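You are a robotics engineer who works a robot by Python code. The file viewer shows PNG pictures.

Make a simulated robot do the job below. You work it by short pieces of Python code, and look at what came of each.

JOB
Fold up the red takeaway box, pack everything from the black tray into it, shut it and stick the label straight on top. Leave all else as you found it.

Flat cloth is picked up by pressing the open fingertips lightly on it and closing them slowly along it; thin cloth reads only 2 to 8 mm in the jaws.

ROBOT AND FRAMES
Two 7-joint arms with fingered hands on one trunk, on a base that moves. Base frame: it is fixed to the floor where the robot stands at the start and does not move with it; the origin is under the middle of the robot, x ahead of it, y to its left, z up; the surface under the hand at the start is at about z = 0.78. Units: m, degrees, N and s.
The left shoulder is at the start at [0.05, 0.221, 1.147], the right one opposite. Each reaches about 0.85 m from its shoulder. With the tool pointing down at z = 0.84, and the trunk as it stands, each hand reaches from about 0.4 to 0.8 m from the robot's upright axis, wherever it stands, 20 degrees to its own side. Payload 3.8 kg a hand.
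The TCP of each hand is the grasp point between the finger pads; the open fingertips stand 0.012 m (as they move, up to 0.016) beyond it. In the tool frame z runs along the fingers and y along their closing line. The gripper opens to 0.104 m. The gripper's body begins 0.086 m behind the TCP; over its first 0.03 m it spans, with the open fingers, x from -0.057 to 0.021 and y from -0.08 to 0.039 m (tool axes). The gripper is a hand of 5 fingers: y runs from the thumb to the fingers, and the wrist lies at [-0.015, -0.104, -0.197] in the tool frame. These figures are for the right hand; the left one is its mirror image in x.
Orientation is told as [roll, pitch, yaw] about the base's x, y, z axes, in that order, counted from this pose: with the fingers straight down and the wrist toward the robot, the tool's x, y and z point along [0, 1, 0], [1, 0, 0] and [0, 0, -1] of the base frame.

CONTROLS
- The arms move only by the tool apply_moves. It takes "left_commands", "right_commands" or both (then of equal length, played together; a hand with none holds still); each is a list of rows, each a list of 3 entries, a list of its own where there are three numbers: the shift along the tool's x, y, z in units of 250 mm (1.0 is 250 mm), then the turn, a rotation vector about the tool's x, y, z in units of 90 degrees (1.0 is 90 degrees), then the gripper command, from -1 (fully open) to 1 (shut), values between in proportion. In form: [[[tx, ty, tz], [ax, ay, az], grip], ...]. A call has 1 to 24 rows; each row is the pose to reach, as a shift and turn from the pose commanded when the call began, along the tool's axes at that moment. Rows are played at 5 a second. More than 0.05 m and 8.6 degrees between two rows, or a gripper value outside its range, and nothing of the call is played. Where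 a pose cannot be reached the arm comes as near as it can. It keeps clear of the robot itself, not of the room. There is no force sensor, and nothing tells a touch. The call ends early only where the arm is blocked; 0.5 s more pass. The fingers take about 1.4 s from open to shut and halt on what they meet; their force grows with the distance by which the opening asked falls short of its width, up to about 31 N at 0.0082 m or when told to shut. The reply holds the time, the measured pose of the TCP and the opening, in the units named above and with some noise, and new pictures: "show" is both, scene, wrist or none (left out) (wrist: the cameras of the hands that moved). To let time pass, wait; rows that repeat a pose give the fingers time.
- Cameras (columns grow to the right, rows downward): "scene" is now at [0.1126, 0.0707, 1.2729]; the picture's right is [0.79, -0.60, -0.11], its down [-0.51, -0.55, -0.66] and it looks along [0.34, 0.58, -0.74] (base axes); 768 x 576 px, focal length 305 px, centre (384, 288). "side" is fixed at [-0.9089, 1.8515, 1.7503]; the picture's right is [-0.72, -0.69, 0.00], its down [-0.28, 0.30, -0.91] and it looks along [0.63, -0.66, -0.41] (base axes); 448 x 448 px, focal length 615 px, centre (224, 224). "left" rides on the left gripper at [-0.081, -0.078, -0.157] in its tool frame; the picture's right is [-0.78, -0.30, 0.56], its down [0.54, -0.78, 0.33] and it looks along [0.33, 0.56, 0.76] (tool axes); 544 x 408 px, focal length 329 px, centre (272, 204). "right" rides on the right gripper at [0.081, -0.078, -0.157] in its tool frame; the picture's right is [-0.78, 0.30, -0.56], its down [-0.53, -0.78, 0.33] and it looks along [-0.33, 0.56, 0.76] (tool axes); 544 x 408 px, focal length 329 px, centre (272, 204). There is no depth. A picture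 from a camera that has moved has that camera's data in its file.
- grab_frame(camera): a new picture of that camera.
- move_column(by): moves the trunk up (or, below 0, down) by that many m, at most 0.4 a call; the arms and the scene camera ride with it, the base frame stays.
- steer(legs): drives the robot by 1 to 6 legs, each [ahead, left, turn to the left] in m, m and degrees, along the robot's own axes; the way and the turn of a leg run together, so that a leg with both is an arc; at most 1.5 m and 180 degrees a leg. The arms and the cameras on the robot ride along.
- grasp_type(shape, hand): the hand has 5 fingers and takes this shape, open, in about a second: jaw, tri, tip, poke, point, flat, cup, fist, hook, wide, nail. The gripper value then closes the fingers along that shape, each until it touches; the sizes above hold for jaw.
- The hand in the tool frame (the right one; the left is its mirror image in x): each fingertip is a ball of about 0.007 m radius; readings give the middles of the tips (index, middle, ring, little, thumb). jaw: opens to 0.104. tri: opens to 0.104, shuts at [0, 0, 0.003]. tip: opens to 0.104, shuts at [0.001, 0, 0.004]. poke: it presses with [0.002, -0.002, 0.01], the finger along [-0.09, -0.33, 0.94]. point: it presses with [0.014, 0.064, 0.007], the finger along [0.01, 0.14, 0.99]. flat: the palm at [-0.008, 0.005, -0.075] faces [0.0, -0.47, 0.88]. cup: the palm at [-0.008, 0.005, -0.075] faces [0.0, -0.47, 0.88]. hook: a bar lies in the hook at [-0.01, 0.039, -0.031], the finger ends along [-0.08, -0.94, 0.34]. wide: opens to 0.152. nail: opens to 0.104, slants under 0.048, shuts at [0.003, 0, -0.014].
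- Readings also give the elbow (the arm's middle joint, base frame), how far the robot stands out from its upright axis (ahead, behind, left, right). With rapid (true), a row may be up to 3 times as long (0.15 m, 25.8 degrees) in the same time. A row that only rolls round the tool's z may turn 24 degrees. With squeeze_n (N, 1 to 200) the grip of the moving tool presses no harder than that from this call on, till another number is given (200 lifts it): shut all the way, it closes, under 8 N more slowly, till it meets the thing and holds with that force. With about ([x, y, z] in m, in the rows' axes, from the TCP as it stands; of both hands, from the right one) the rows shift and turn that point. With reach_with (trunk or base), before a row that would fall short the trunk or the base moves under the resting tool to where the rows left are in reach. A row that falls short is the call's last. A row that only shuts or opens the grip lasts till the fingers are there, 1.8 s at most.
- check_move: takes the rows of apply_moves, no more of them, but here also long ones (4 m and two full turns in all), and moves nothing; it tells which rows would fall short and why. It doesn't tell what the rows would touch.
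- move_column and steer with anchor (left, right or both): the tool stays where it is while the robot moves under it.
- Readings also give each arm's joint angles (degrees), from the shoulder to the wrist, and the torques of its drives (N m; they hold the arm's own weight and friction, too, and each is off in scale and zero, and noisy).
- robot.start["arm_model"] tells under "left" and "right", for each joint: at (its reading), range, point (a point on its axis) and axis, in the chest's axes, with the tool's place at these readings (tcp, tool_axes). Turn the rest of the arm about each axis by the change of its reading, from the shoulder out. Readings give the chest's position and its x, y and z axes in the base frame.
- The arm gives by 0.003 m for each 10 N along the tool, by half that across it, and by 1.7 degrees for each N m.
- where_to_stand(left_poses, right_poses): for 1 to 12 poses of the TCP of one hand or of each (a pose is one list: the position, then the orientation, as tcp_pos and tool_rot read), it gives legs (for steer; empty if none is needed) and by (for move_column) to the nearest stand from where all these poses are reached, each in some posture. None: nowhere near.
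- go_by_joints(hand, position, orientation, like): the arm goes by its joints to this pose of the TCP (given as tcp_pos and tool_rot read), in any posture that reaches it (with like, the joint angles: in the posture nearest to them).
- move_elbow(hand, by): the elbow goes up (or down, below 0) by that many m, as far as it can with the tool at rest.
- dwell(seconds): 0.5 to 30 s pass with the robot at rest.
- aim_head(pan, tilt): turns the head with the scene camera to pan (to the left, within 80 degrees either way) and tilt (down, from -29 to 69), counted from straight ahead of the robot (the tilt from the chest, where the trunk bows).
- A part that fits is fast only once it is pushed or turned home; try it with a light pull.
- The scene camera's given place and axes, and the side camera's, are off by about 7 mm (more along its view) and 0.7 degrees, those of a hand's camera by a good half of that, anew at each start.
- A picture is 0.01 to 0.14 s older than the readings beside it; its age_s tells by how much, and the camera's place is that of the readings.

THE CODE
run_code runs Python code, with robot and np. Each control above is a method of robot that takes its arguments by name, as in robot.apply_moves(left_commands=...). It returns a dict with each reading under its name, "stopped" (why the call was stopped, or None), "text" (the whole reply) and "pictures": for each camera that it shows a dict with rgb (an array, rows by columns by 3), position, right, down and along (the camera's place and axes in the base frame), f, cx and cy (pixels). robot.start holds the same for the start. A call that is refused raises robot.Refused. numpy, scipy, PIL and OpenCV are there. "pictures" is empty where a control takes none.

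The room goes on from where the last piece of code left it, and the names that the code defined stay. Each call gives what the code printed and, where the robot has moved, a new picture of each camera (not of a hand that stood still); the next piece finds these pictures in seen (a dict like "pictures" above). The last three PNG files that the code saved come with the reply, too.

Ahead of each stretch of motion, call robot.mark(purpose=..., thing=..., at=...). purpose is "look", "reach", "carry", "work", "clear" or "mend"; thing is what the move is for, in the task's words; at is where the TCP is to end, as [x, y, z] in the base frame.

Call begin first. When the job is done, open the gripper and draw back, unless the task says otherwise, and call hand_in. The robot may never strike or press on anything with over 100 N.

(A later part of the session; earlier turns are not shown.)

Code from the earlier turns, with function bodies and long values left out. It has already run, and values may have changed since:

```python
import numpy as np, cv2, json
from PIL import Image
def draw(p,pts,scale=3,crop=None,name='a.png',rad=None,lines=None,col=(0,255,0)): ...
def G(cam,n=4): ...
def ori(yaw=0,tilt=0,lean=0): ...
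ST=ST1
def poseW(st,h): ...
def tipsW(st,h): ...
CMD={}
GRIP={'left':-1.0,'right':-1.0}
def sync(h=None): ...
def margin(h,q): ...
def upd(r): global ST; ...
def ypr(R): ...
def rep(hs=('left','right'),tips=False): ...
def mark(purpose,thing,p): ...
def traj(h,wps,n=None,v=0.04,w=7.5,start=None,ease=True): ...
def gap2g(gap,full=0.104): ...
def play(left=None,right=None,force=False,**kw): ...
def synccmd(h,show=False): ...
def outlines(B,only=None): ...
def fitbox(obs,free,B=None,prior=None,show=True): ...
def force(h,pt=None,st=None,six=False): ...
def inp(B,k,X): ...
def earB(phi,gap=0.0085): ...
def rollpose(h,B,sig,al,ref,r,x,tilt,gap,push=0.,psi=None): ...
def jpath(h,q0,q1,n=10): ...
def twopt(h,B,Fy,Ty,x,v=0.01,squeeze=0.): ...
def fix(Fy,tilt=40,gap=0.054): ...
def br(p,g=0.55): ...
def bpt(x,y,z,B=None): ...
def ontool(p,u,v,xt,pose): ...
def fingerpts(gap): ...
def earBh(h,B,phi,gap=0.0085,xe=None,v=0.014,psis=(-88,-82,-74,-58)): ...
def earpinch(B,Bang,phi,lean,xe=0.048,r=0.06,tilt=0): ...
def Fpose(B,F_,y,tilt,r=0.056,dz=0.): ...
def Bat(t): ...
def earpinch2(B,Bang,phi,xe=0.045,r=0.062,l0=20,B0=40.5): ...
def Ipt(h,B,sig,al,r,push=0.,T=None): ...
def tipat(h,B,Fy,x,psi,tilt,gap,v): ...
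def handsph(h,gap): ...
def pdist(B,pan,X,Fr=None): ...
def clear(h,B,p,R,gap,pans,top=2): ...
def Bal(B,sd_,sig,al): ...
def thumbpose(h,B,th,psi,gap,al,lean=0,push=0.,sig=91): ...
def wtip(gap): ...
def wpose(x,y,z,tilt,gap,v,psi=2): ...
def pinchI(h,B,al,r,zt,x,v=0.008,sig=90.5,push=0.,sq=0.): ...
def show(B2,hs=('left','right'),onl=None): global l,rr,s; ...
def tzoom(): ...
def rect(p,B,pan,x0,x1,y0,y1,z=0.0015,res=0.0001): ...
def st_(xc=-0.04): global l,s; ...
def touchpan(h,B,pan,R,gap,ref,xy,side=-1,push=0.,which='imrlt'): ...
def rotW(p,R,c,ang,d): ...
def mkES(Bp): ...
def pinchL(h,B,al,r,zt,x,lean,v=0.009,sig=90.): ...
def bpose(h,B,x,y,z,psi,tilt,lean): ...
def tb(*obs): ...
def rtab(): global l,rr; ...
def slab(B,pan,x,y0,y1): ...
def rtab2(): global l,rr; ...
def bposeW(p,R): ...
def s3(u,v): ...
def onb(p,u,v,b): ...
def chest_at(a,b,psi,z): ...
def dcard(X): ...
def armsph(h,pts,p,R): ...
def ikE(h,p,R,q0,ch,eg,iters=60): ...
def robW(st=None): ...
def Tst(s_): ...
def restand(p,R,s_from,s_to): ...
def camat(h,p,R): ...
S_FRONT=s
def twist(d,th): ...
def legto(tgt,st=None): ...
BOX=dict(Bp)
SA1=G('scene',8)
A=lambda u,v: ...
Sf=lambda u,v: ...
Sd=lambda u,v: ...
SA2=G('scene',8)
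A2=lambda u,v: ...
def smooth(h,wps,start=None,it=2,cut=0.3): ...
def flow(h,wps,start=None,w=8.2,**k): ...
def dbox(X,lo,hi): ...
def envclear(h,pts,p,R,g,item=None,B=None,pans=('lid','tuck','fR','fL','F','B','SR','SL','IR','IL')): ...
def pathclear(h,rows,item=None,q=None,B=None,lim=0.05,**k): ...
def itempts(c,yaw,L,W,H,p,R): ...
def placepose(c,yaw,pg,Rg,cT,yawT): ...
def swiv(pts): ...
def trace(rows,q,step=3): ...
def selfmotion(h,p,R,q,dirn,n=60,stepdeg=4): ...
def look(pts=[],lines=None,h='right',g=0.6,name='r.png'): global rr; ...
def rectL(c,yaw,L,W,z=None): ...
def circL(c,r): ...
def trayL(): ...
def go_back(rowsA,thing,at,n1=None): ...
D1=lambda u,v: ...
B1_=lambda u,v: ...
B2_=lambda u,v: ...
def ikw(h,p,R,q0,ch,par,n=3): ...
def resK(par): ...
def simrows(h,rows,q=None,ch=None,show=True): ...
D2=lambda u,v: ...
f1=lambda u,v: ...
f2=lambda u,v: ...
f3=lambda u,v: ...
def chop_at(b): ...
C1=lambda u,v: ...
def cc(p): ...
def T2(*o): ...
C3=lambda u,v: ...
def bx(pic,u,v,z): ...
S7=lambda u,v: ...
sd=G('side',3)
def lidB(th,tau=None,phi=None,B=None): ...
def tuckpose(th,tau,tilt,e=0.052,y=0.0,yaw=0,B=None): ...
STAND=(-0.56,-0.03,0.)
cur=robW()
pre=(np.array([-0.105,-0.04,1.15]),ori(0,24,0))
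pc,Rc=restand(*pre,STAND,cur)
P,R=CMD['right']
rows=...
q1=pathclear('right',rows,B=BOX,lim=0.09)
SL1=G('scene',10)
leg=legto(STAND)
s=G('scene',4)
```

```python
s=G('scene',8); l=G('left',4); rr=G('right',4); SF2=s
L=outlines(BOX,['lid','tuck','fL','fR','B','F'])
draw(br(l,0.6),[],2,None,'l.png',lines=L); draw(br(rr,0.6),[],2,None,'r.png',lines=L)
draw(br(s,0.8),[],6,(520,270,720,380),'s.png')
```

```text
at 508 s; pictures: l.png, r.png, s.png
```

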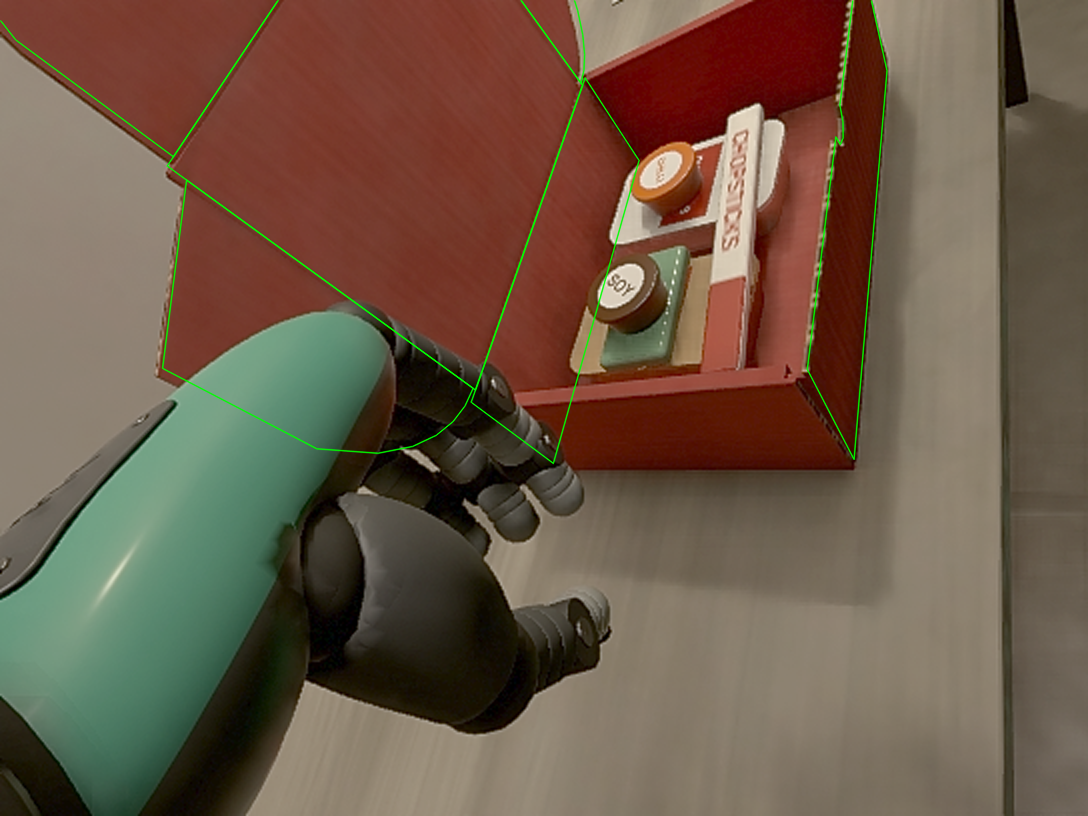

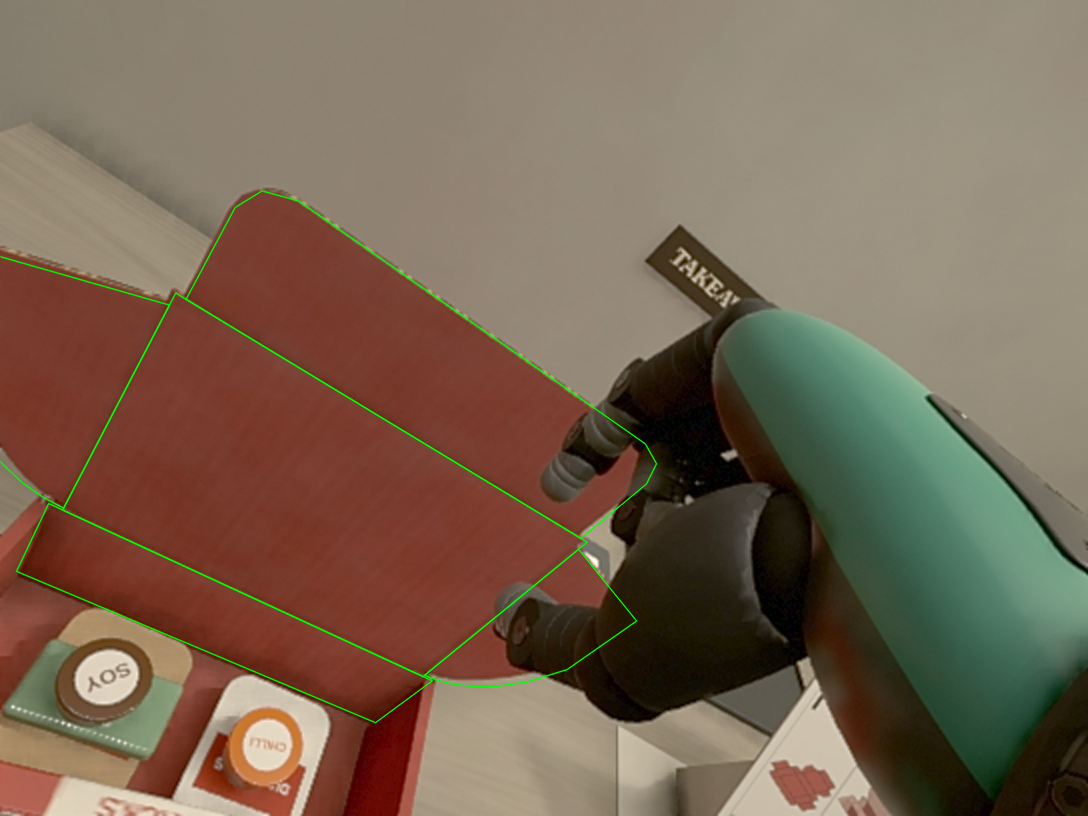

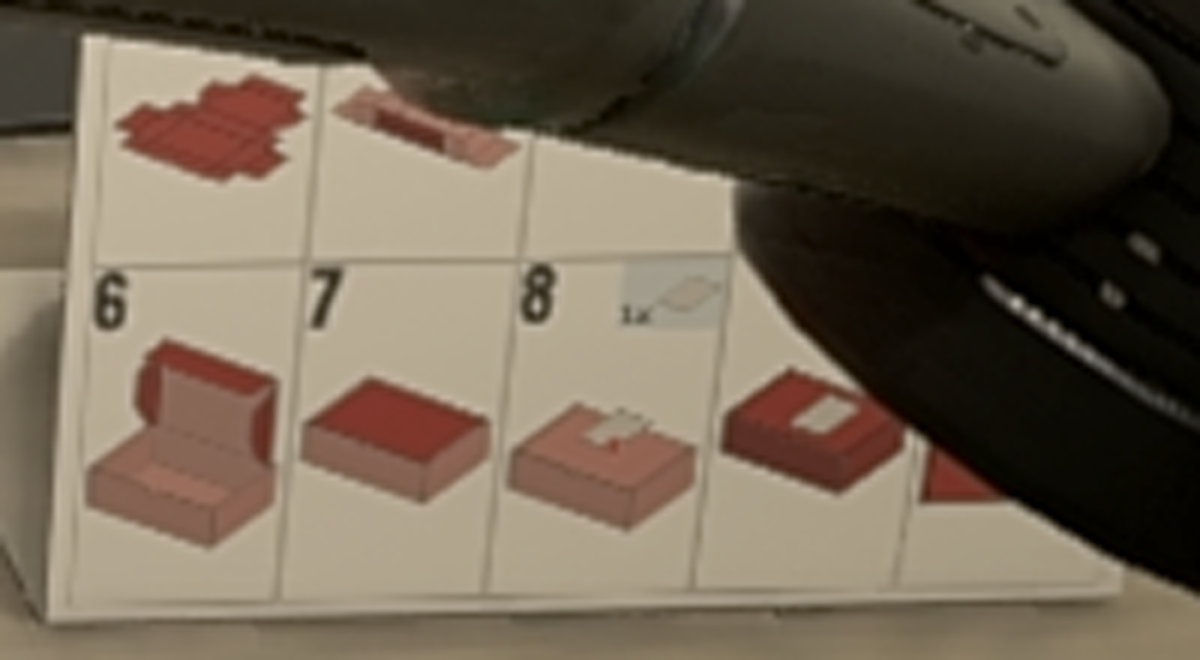

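```python
p0,R0=tuckpose(-0.7,0,12)
mark('reach','lid tuck of the red takeaway box',p0)
r=upd(robot.grasp_type(shape='tri',hand='right')); GRIP['right']=-1
rep(['right'],True)
c=robot.check_move(right_commands=[[[0,0,0],[0,0,0],1.0]]); print(c['text'])
seq=[(-0.7,0,12),(7,12,25),(7,30,40),(3,60,60),(-1,88,76),(-4,104,84),(-6,114,87)]
rows=flow('right',[(p0+[-0.055,-0.005,0.056],ori(0,18,0),gap2g(0.06),0.04),(p0+[-0.002,0,0.052],R0,gap2g(0.04),0.03),(p0,R0,gap2g(0.035),0.02)])
q1=pathclear('right',rows,B=BOX,lim=0.09)
rows2=traj('right',[tuckpose(*k)+(1,0.012) for k in seq[1:]],start=(p0,R0,1),w=6)
out=simrows('right',rows2,q=q1)
for (q_,pts),(p,R,g) in list(zip(out,rows2))[-3:]: 
    print(p.round(3),ypr(R),q_.round(0),'el',pts[3].round(2),'wr',pts[5].round(3),pts[6].round(3), {k:(round(v[0],3),v[1]) for k,v in envclear('right',pts,p,R,g,None,lidB(-6,114)).items() if v[0]<0.05})
```

```text
right p [-0.1009 -0.0483  1.1499] err mm [ 0.  -0.5 -0.1] ytl [-0.6 24.3  0. ] gap 0.1012 q [  86.   29.  -71.  128.   30. -105.   79.] tq [10.59, 0.41, 6.9, 1.93, -0.96, 0.33, -0.13]
   tips tool [[0.0075, 0.0568, 0.0037], [-0.0093, 0.0552, 0.004], [-0.0247, -0.0074, -0.0549], [-0.0369, -0.0079, -0.0619], [0.0001, -0.0588, 0.0017]] 
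   tips W [[-0.0475, -0.0413, 1.1699], [-0.049, -0.0581, 1.169], [-0.1305, -0.0726, 1.1969], [-0.134, -0.0848, 1.2031], [-0.1538, -0.0476, 1.1242]]
every row is in reach
right fingertips at the last pose, as now bent (base frame): [[0.358, 0.463, 1.171], [0.361, 0.447, 1.169], [0.284, 0.413, 1.197], [0.283, 0.401, 1.203], [0.256, 0.433, 1.124]]
right 9 rows worst [0. 0.] margin 12 q [ 85.  19. -71.  91.  37. -85.  64.] elbow [-0.25 -0.33  1.19]
   wrist 0.34..0.48 max dq 8 {'lid': (0.045, 't0', 8), 'tuck': (0.015, 'r0', 7)}
right 16 rows worst [0. 0.] margin 19 q [  68.   19. -109.   88.  -62.  -96.  117.] elbow [-0.28 -0.32  1.09]
[-0.006 -0.029  1.041] [ 0.2 81.3  0. ] [  70.   22. -107.   97.  -56.  -94.  112.] el [-0.28 -0.34  1.1 ] wr [-0.216 -0.045  0.967] [-0.168 -0.044  0.993] {'tuck': (-0.001, 't0')}
[ 0.002 -0.029  1.032] [ 0.2 85.6  0. ] [  69.   20. -108.   91.  -60.  -95.  116.] el [-0.28 -0.33  1.09] wr [-0.202 -0.044  0.943] [-0.156 -0.044  0.973] {'lid': (0.042, 'm0'), 'tuck': (-0.007, 't1'), 'F': (0.048, 'arm17')}
[ 0.006 -0.029  1.029] [ 0.2 87.  -0. ] [  68.   19. -109.   88.  -62.  -96.  117.] el [-0.28 -0.32  1.09] wr [-0.196 -0.044  0.935] [-0.151 -0.044  0.965] {'lid': (0.038, 'm0'), 'tuck': (-0.002, 't1'), 'F': (0.038, 'arm17')}
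at 509 s; pictures: scene, right, side
```

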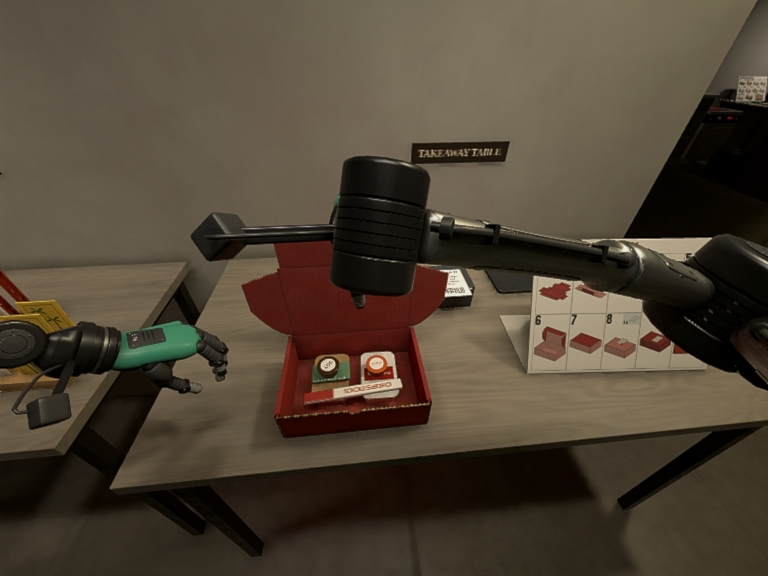

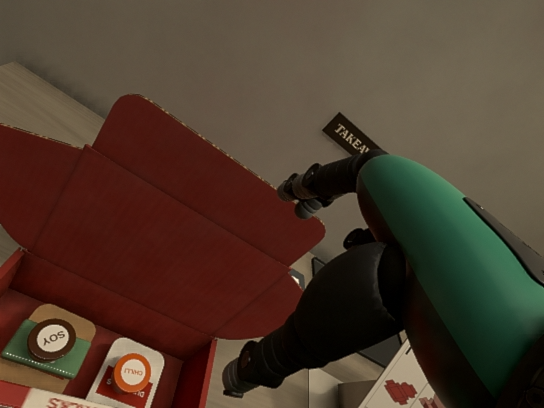

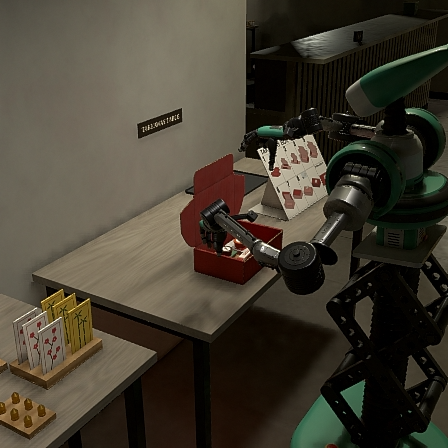

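```python
print(play(right=rows,squeeze_n=20))
def look2(B,hs=('left','right'),pans=('lid','tuck','fL','fR','B','F'),side=False,crop=(200,180,520,460)):
    global s,l,rr,sd
    rep(list(hs),False); print('F',[force(h) for h in hs])
    L=outlines(B,list(pans)) if pans else None
    s=G('scene',3); l=G('left',3); rr=G('right',3); sd=G('side',3)
    draw(br(l,0.6),[],2,None,'l.png',lines=L); draw(br(rr,0.6),[],2,None,'r.png',lines=L)
    a=draw(br(s,0.7),[],3,crop,None,lines=L); b=draw(br(sd,0.7),[],6,(160,145,300,285),None)
    H=max(a.shape[0],b.shape[0]); im=np.zeros((H,a.shape[1]+b.shape[1],3),np.uint8); im[:a.shape[0],:a.shape[1]]=a; im[:b.shape[0],a.shape[1]:]=b; Image.fromarray(im).save('s.png')
look2(BOX,['right'])
print(np.array([inp(BOX,'tuck',t) for t in tipsW(ST,'right')]).round(4))
```

```text
True
right p [ 0.0416 -0.0291  1.0991] err mm [-0.1 -0.7 -1.3] ytl [ 0.1 12.4 -0.1] gap 0.0339 q [ 85.  19. -71.  91.  36. -85.  64.] tq [13.76, -0.03, 7.57, 3.02, -0.75, 0.53, -0.11]
F [array([-0.3, -0.8,  0.1])]
[[ 0.0562  0.0078 -0.0234]
 [ 0.0555 -0.0095 -0.0238]
 [ 0.1055 -0.0253  0.0205]
 [ 0.1127 -0.0361  0.0232]
 [ 0.0448 -0.0012  0.0218]]
at 512 s; pictures: scene, right, side, l.png, r.png, s.png
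```

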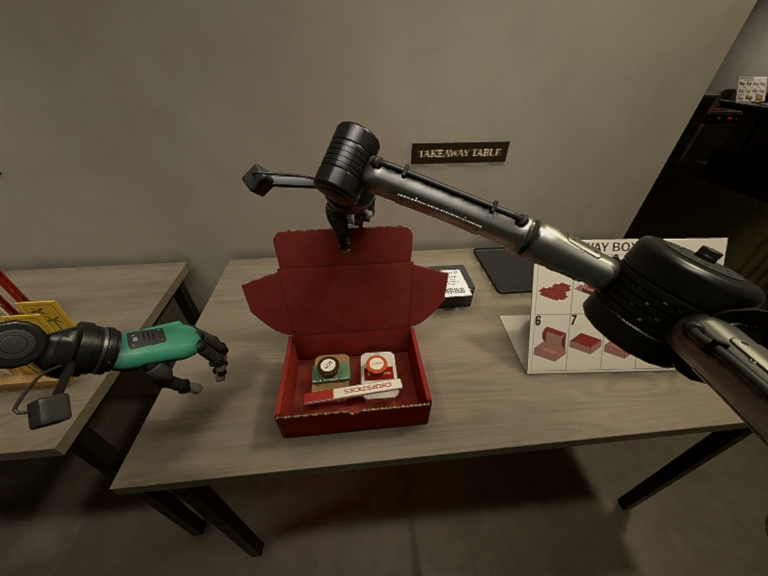

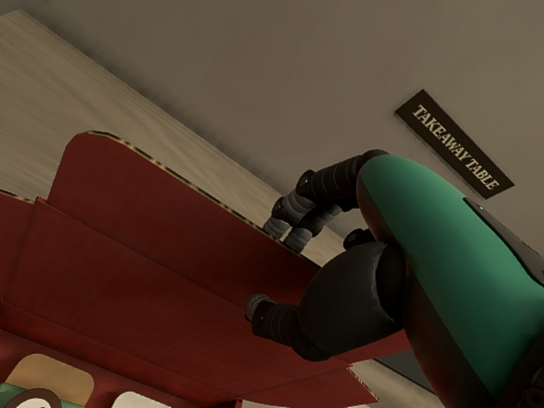

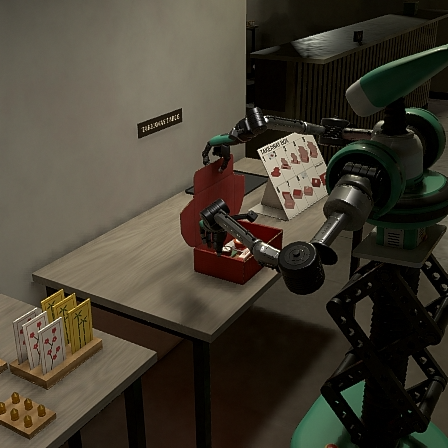

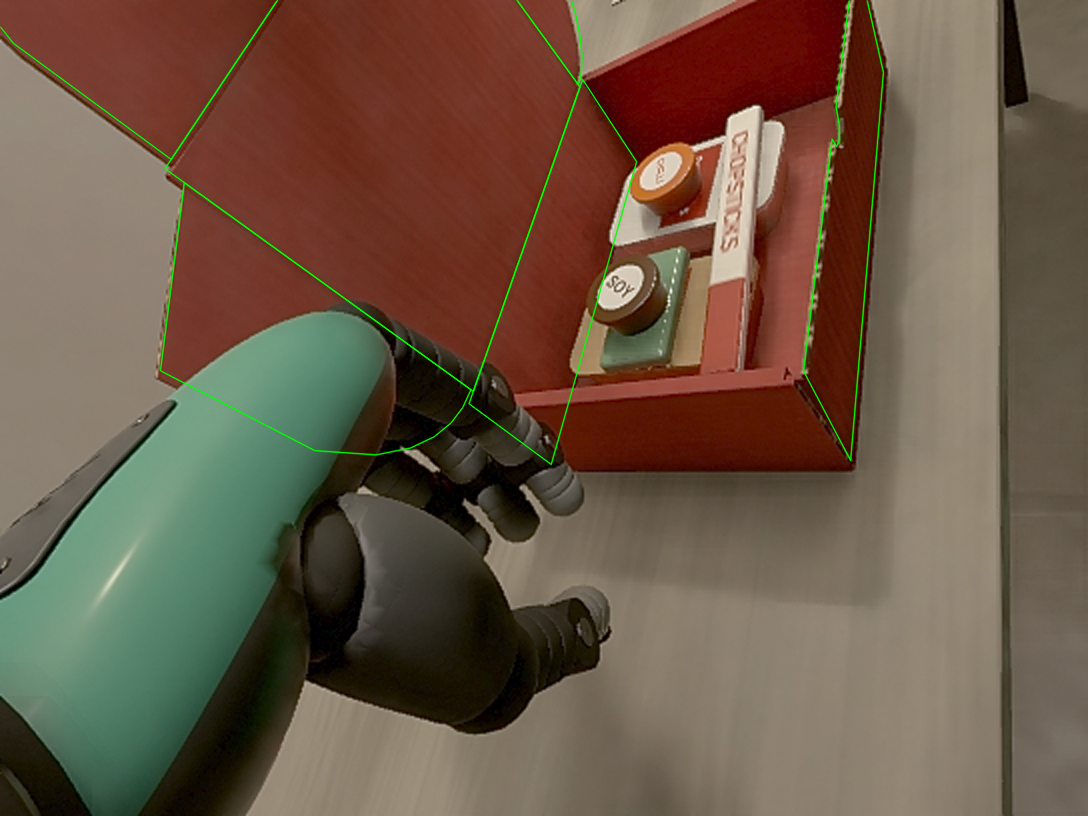

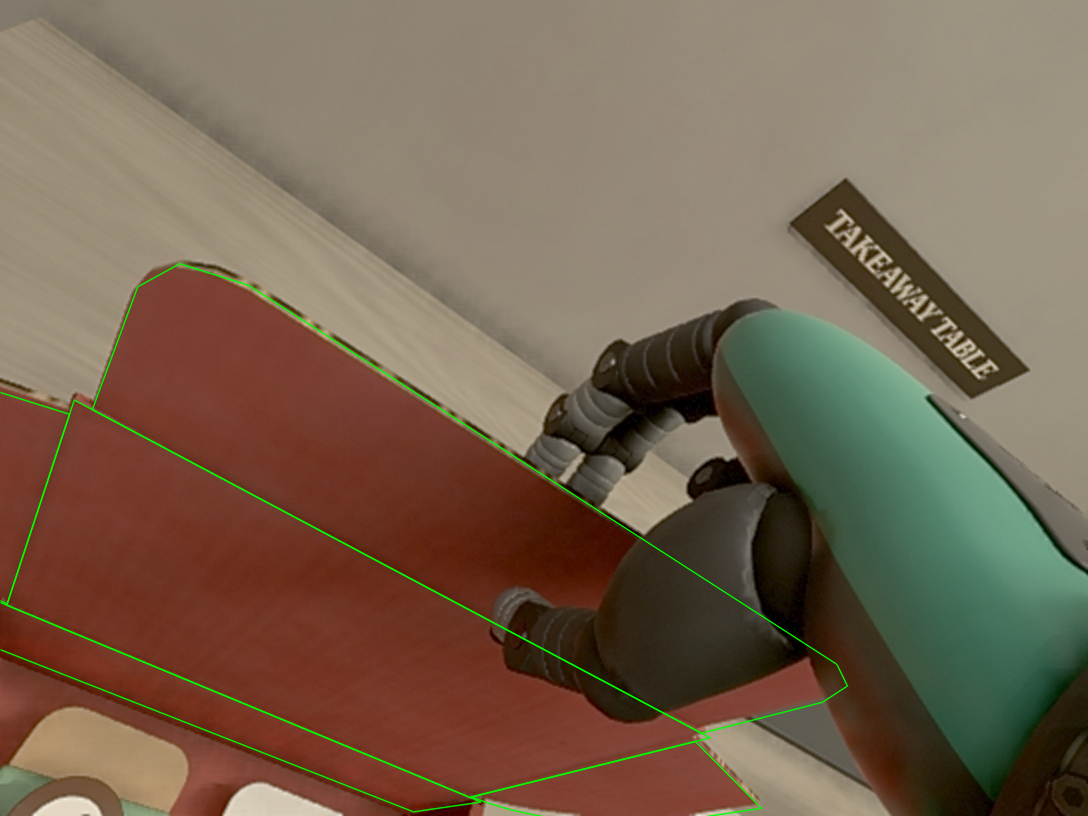

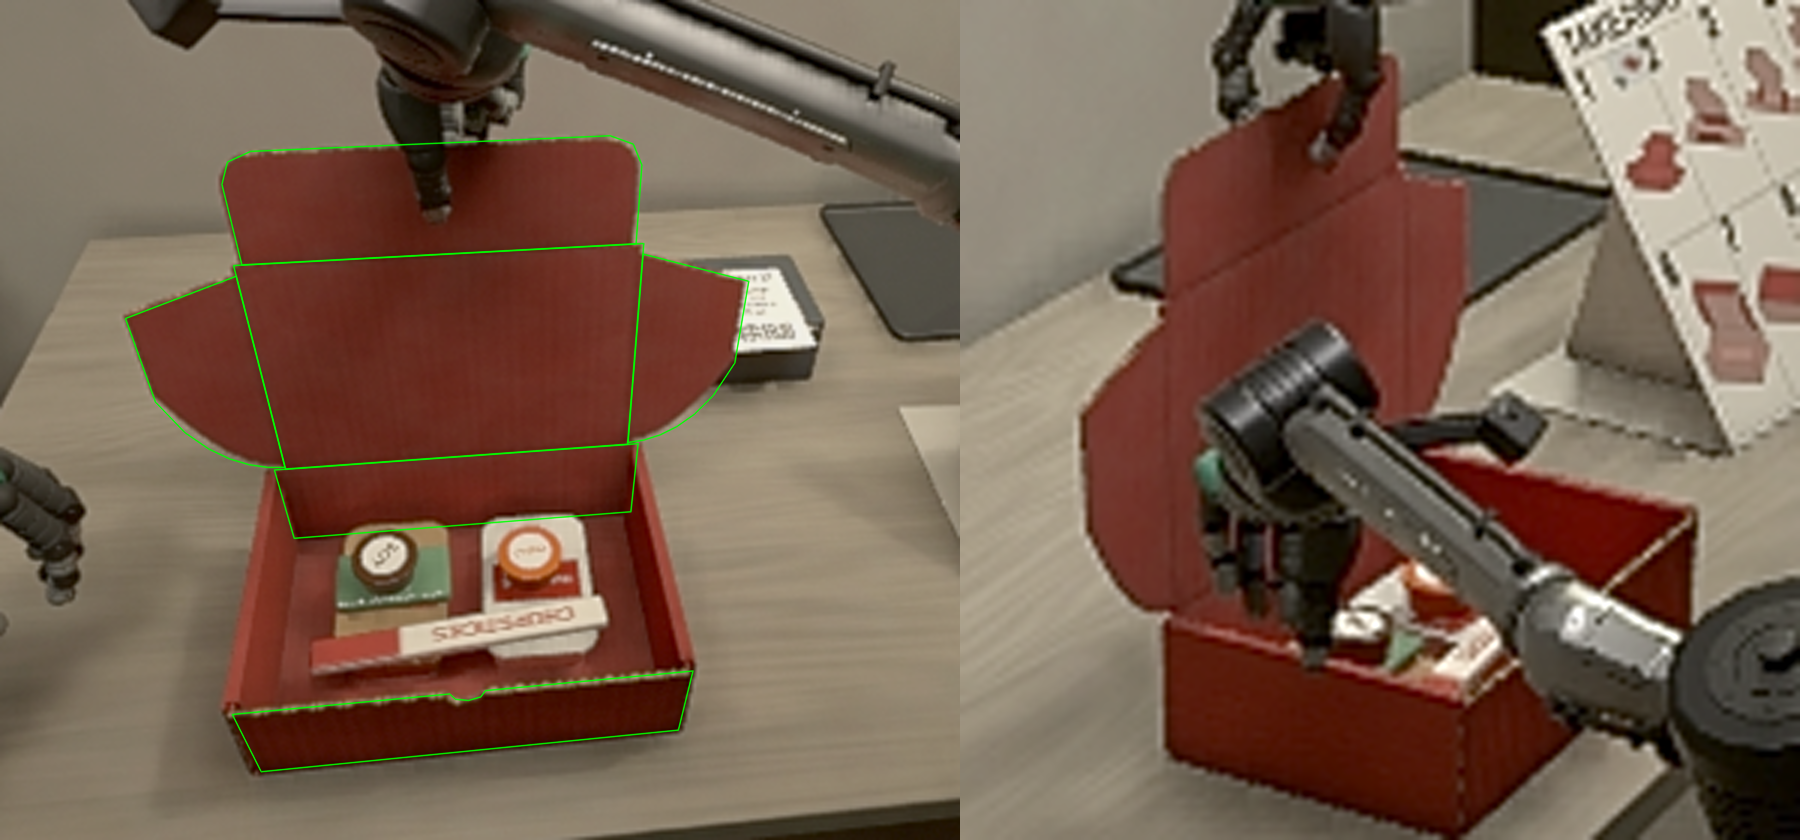

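```python
seq=[(-0.7,0,12),(7,12,25),(7,30,40),(4,52,55),(-1,88,78),(-4,106,88),(-5,116,92)]
mark('work','lid tuck of the red takeaway box',tuckpose(*seq[-1])[0])
P,R=CMD['right']
rows=[(P,R,1.0)]+traj('right',[tuckpose(*k)+(1,0.012) for k in seq[1:4]],start=(P,R,1),w=6)
print(len(rows),play(right=rows,squeeze_n=20))
look2(lidB(4,52),['right'])
print(ST['right_fingertips'])
```

```text
11 True
right p [-0.0231 -0.0293  1.086 ] err mm [-4.3 -0.6 10.2] ytl [ 0.3 55.6  0.3] gap 0.0 q [ 76.  29. -93. 118. -22. -89.  93.] tq [4.44, 0.78, 0.91, 1.91, 1.64, 0.75, -0.26]
F [array([-2.3, -2.9, 12.9])]
[[0.0095, 0.0069, 0.004], [-0.0082, 0.0061, 0.0046], [-0.0254, -0.0054, -0.0648], [-0.0365, -0.0051, -0.0706], [0.0015, -0.0043, 0.0014]]
at 515 s; pictures: scene, right, side, l.png, r.png, s.png
```

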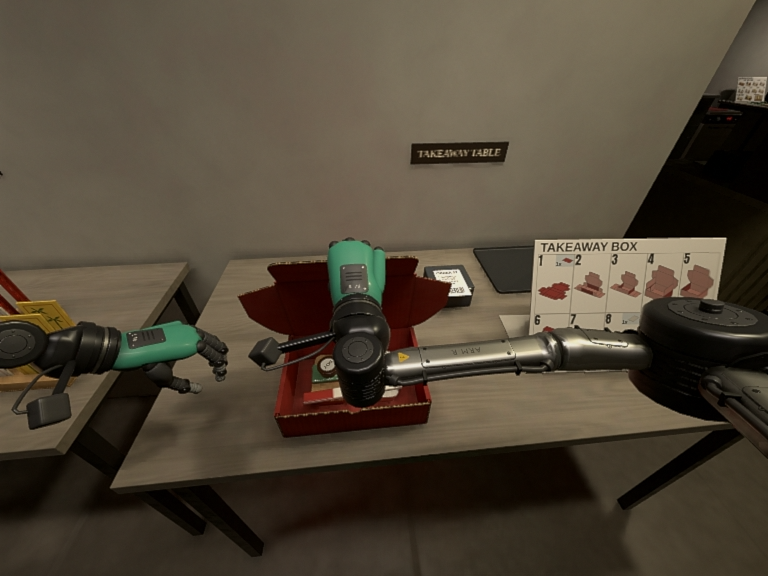

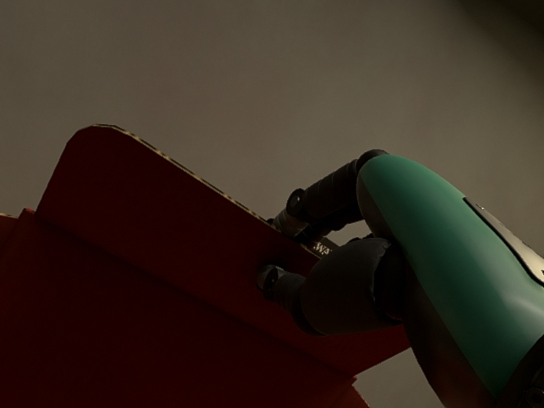

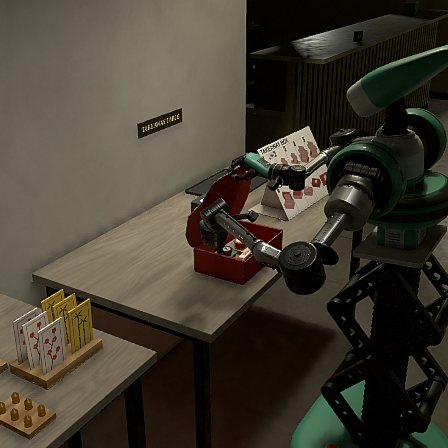

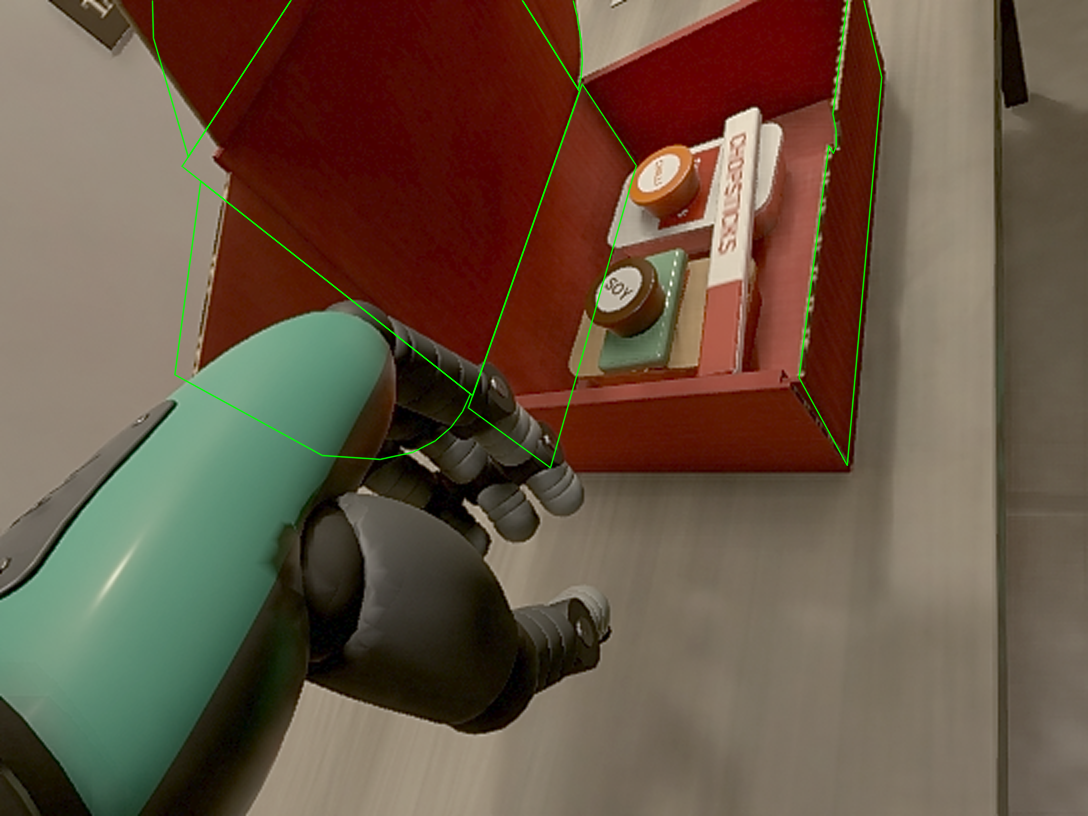

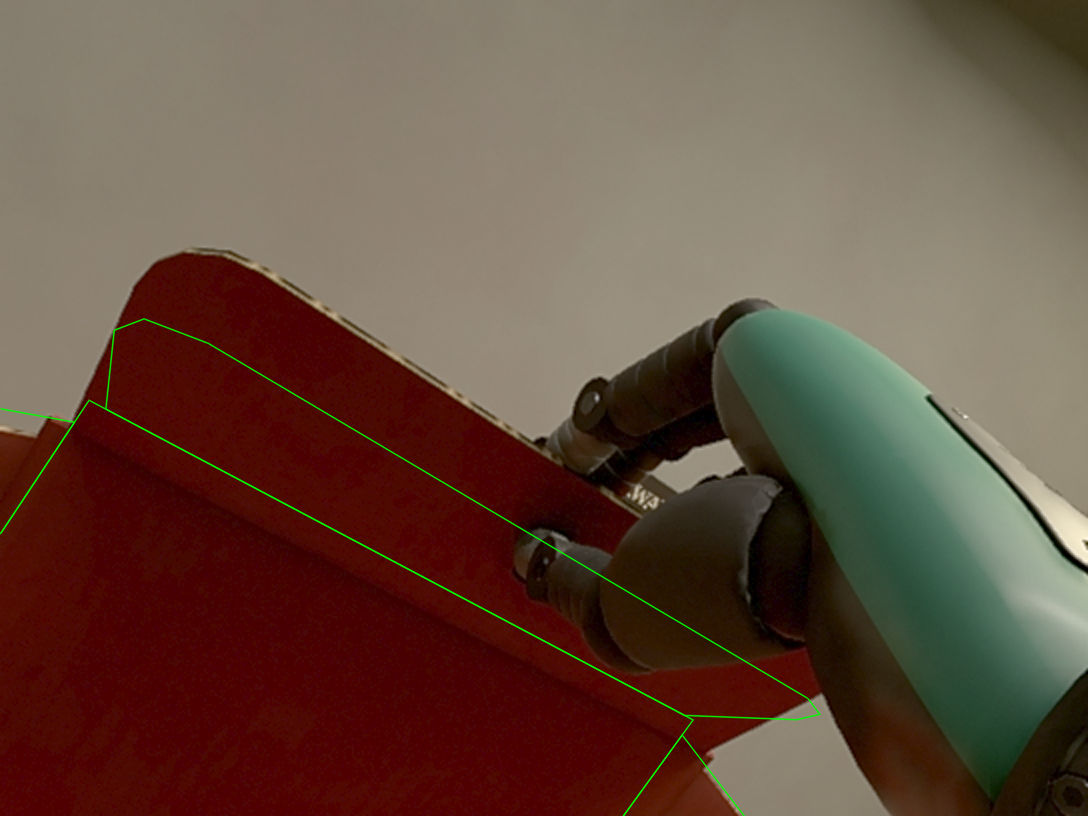

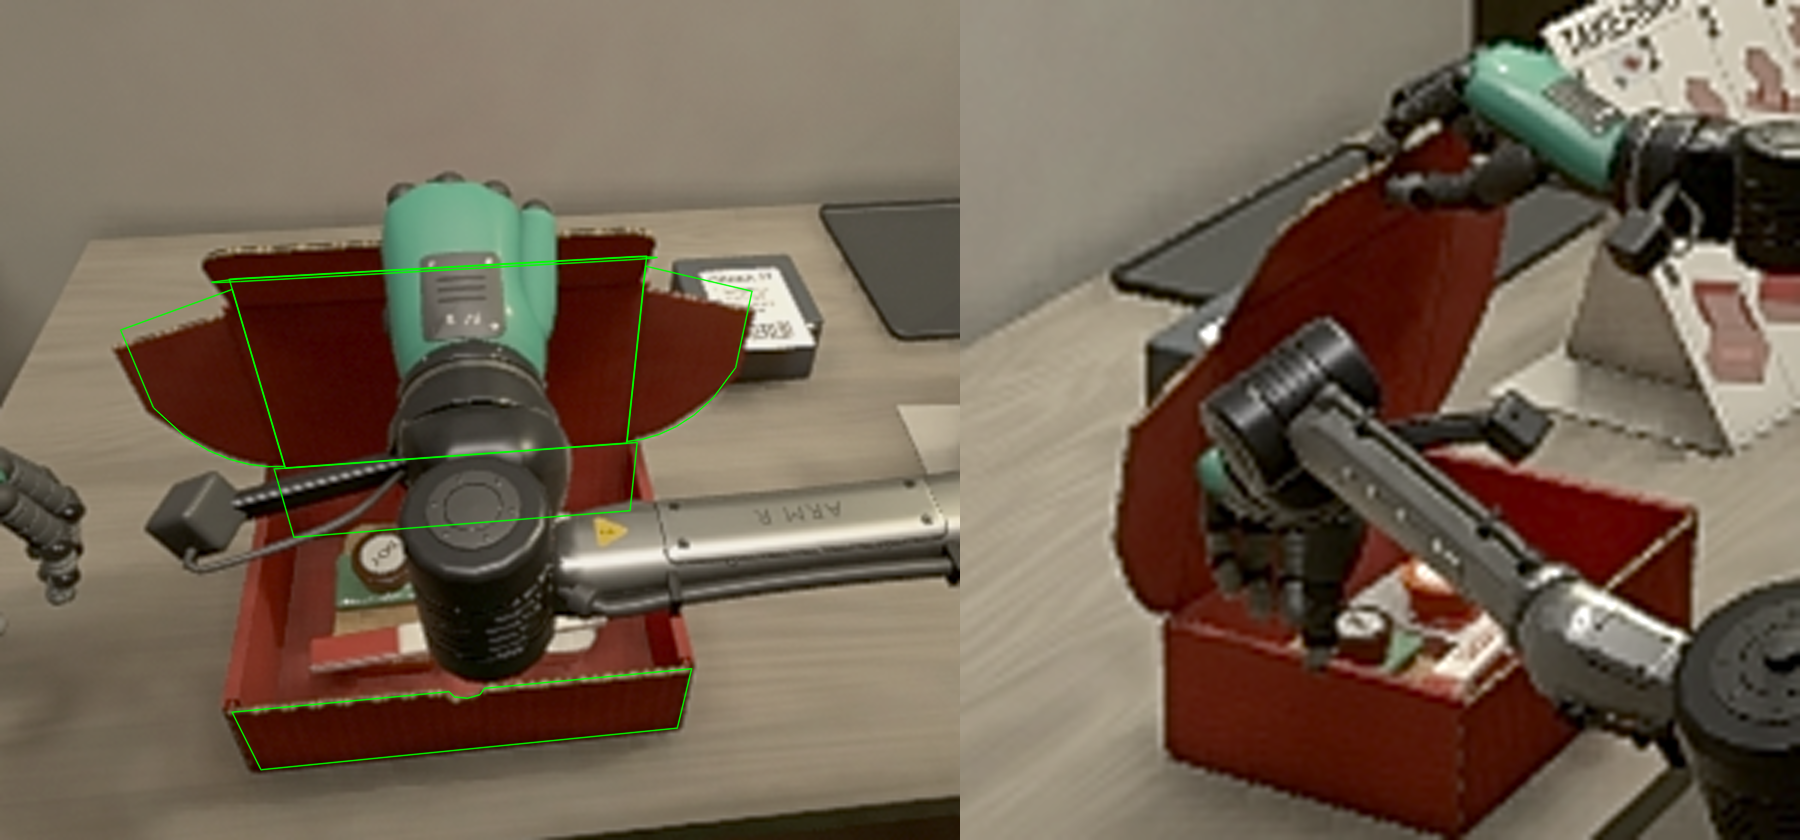

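```python
obs=[(rr,'lid',.181,.127,26,210),(rr,'tuck',.076,.102,95,124),(rr,'tuck',.056,.122,67.5,143.5),(l,'lid',.181,.127,107.5,79),(s,'fL',.1465,.073,200+115/3,180+350/3)]
B1=fitbox(obs,['lid','tuck'],B=lidB(12,15)); print('theta',B1['lid']+B1['B']-90)
print(np.array([inp(B1,'tuck',t) for t in tipsW(ST,'right')]).round(4)); print(inp(B1,'tuck',poseW(ST,'right')[0]),inp(B1,'tuck',CMD['right'][0]))
print(force('right',six=True))
draw(br(rr,0.5),[],2,None,'r.png',lines=outlines(B1,['lid','tuck','fL','fR']))
draw(br(l,0.5),[],2,None,'l.png',lines=outlines(B1,['lid','tuck','fL','fR']))
```

```text
{'lid': 9.5718, 'tuck': 25.1307} res 26.8 [-1.1  1.8 26.8 18.9 -4.6  3.1  0.5 -2.4 -0.4  1.1]
theta 11.486974743923227
[[ 0.0498  0.0089 -0.013 ]
 [ 0.0488 -0.0088 -0.0123]
 [ 0.1106 -0.0262  0.0212]
 [ 0.1162 -0.0373  0.0228]
 [ 0.0485  0.0009 -0.0015]]
[ 0.0512 -0.0006 -0.0051] [ 0.0405  0.     -0.0025]
(array([-1.6, -0.7, 15.3]), array([-0.09,  0.66, -0.51]))
at 515 s; pictures: r.png, l.png
```

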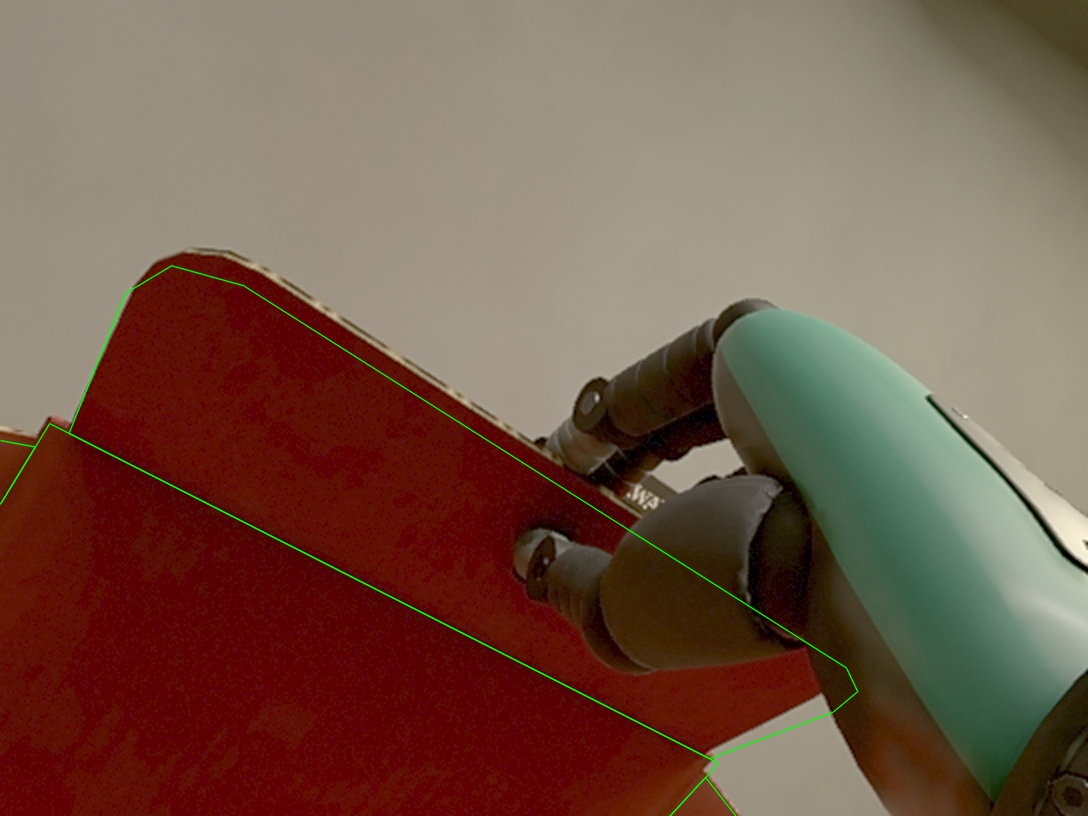

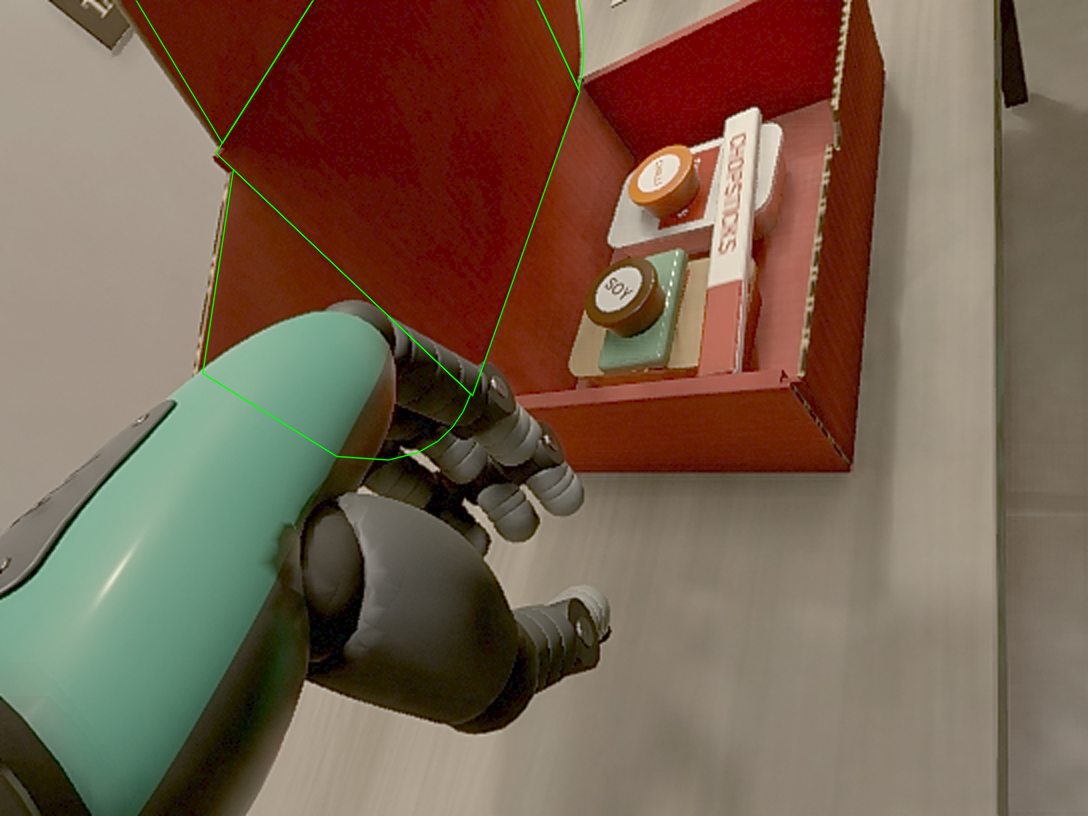

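```python
seq=[(9,52,70),(8,66,80),(6,88,88)]
rows=traj('right',[tuckpose(*k,e=0.05)+(1,0.008) for k in seq],w=5)
simrows('right',rows)
print(len(rows),play(right=rows,squeeze_n=28))
look2(lidB(6,88),['right'])
print(ST['right_fingertips'])
```

```text
right 9 rows worst [0. 0.] margin 15 q [  69.   21. -110.   97.  -63. -100.  112.] elbow [-0.28 -0.34  1.09]
9 True
right p [-0.0338 -0.0289  1.044 ] err mm [-1.4 -0.2  2.9] ytl [ 0.5 88.5 -0.1] gap 0.0 q [  69.   21. -110.   97.  -64. -100.  112.] tq [8.04, -0.22, 4.17, 3.45, 0.46, 0.43, -0.2]
F [array([-0.6, -0.6,  6.3])]
[[0.0072, 0.0062, 0.0026], [-0.0085, 0.0047, 0.0038], [-0.0254, -0.0054, -0.0648], [-0.0365, -0.0051, -0.0706], [-0.0006, -0.0058, 0.0017]]
at 518 s; pictures: scene, right, side, l.png, r.png, s.png
```

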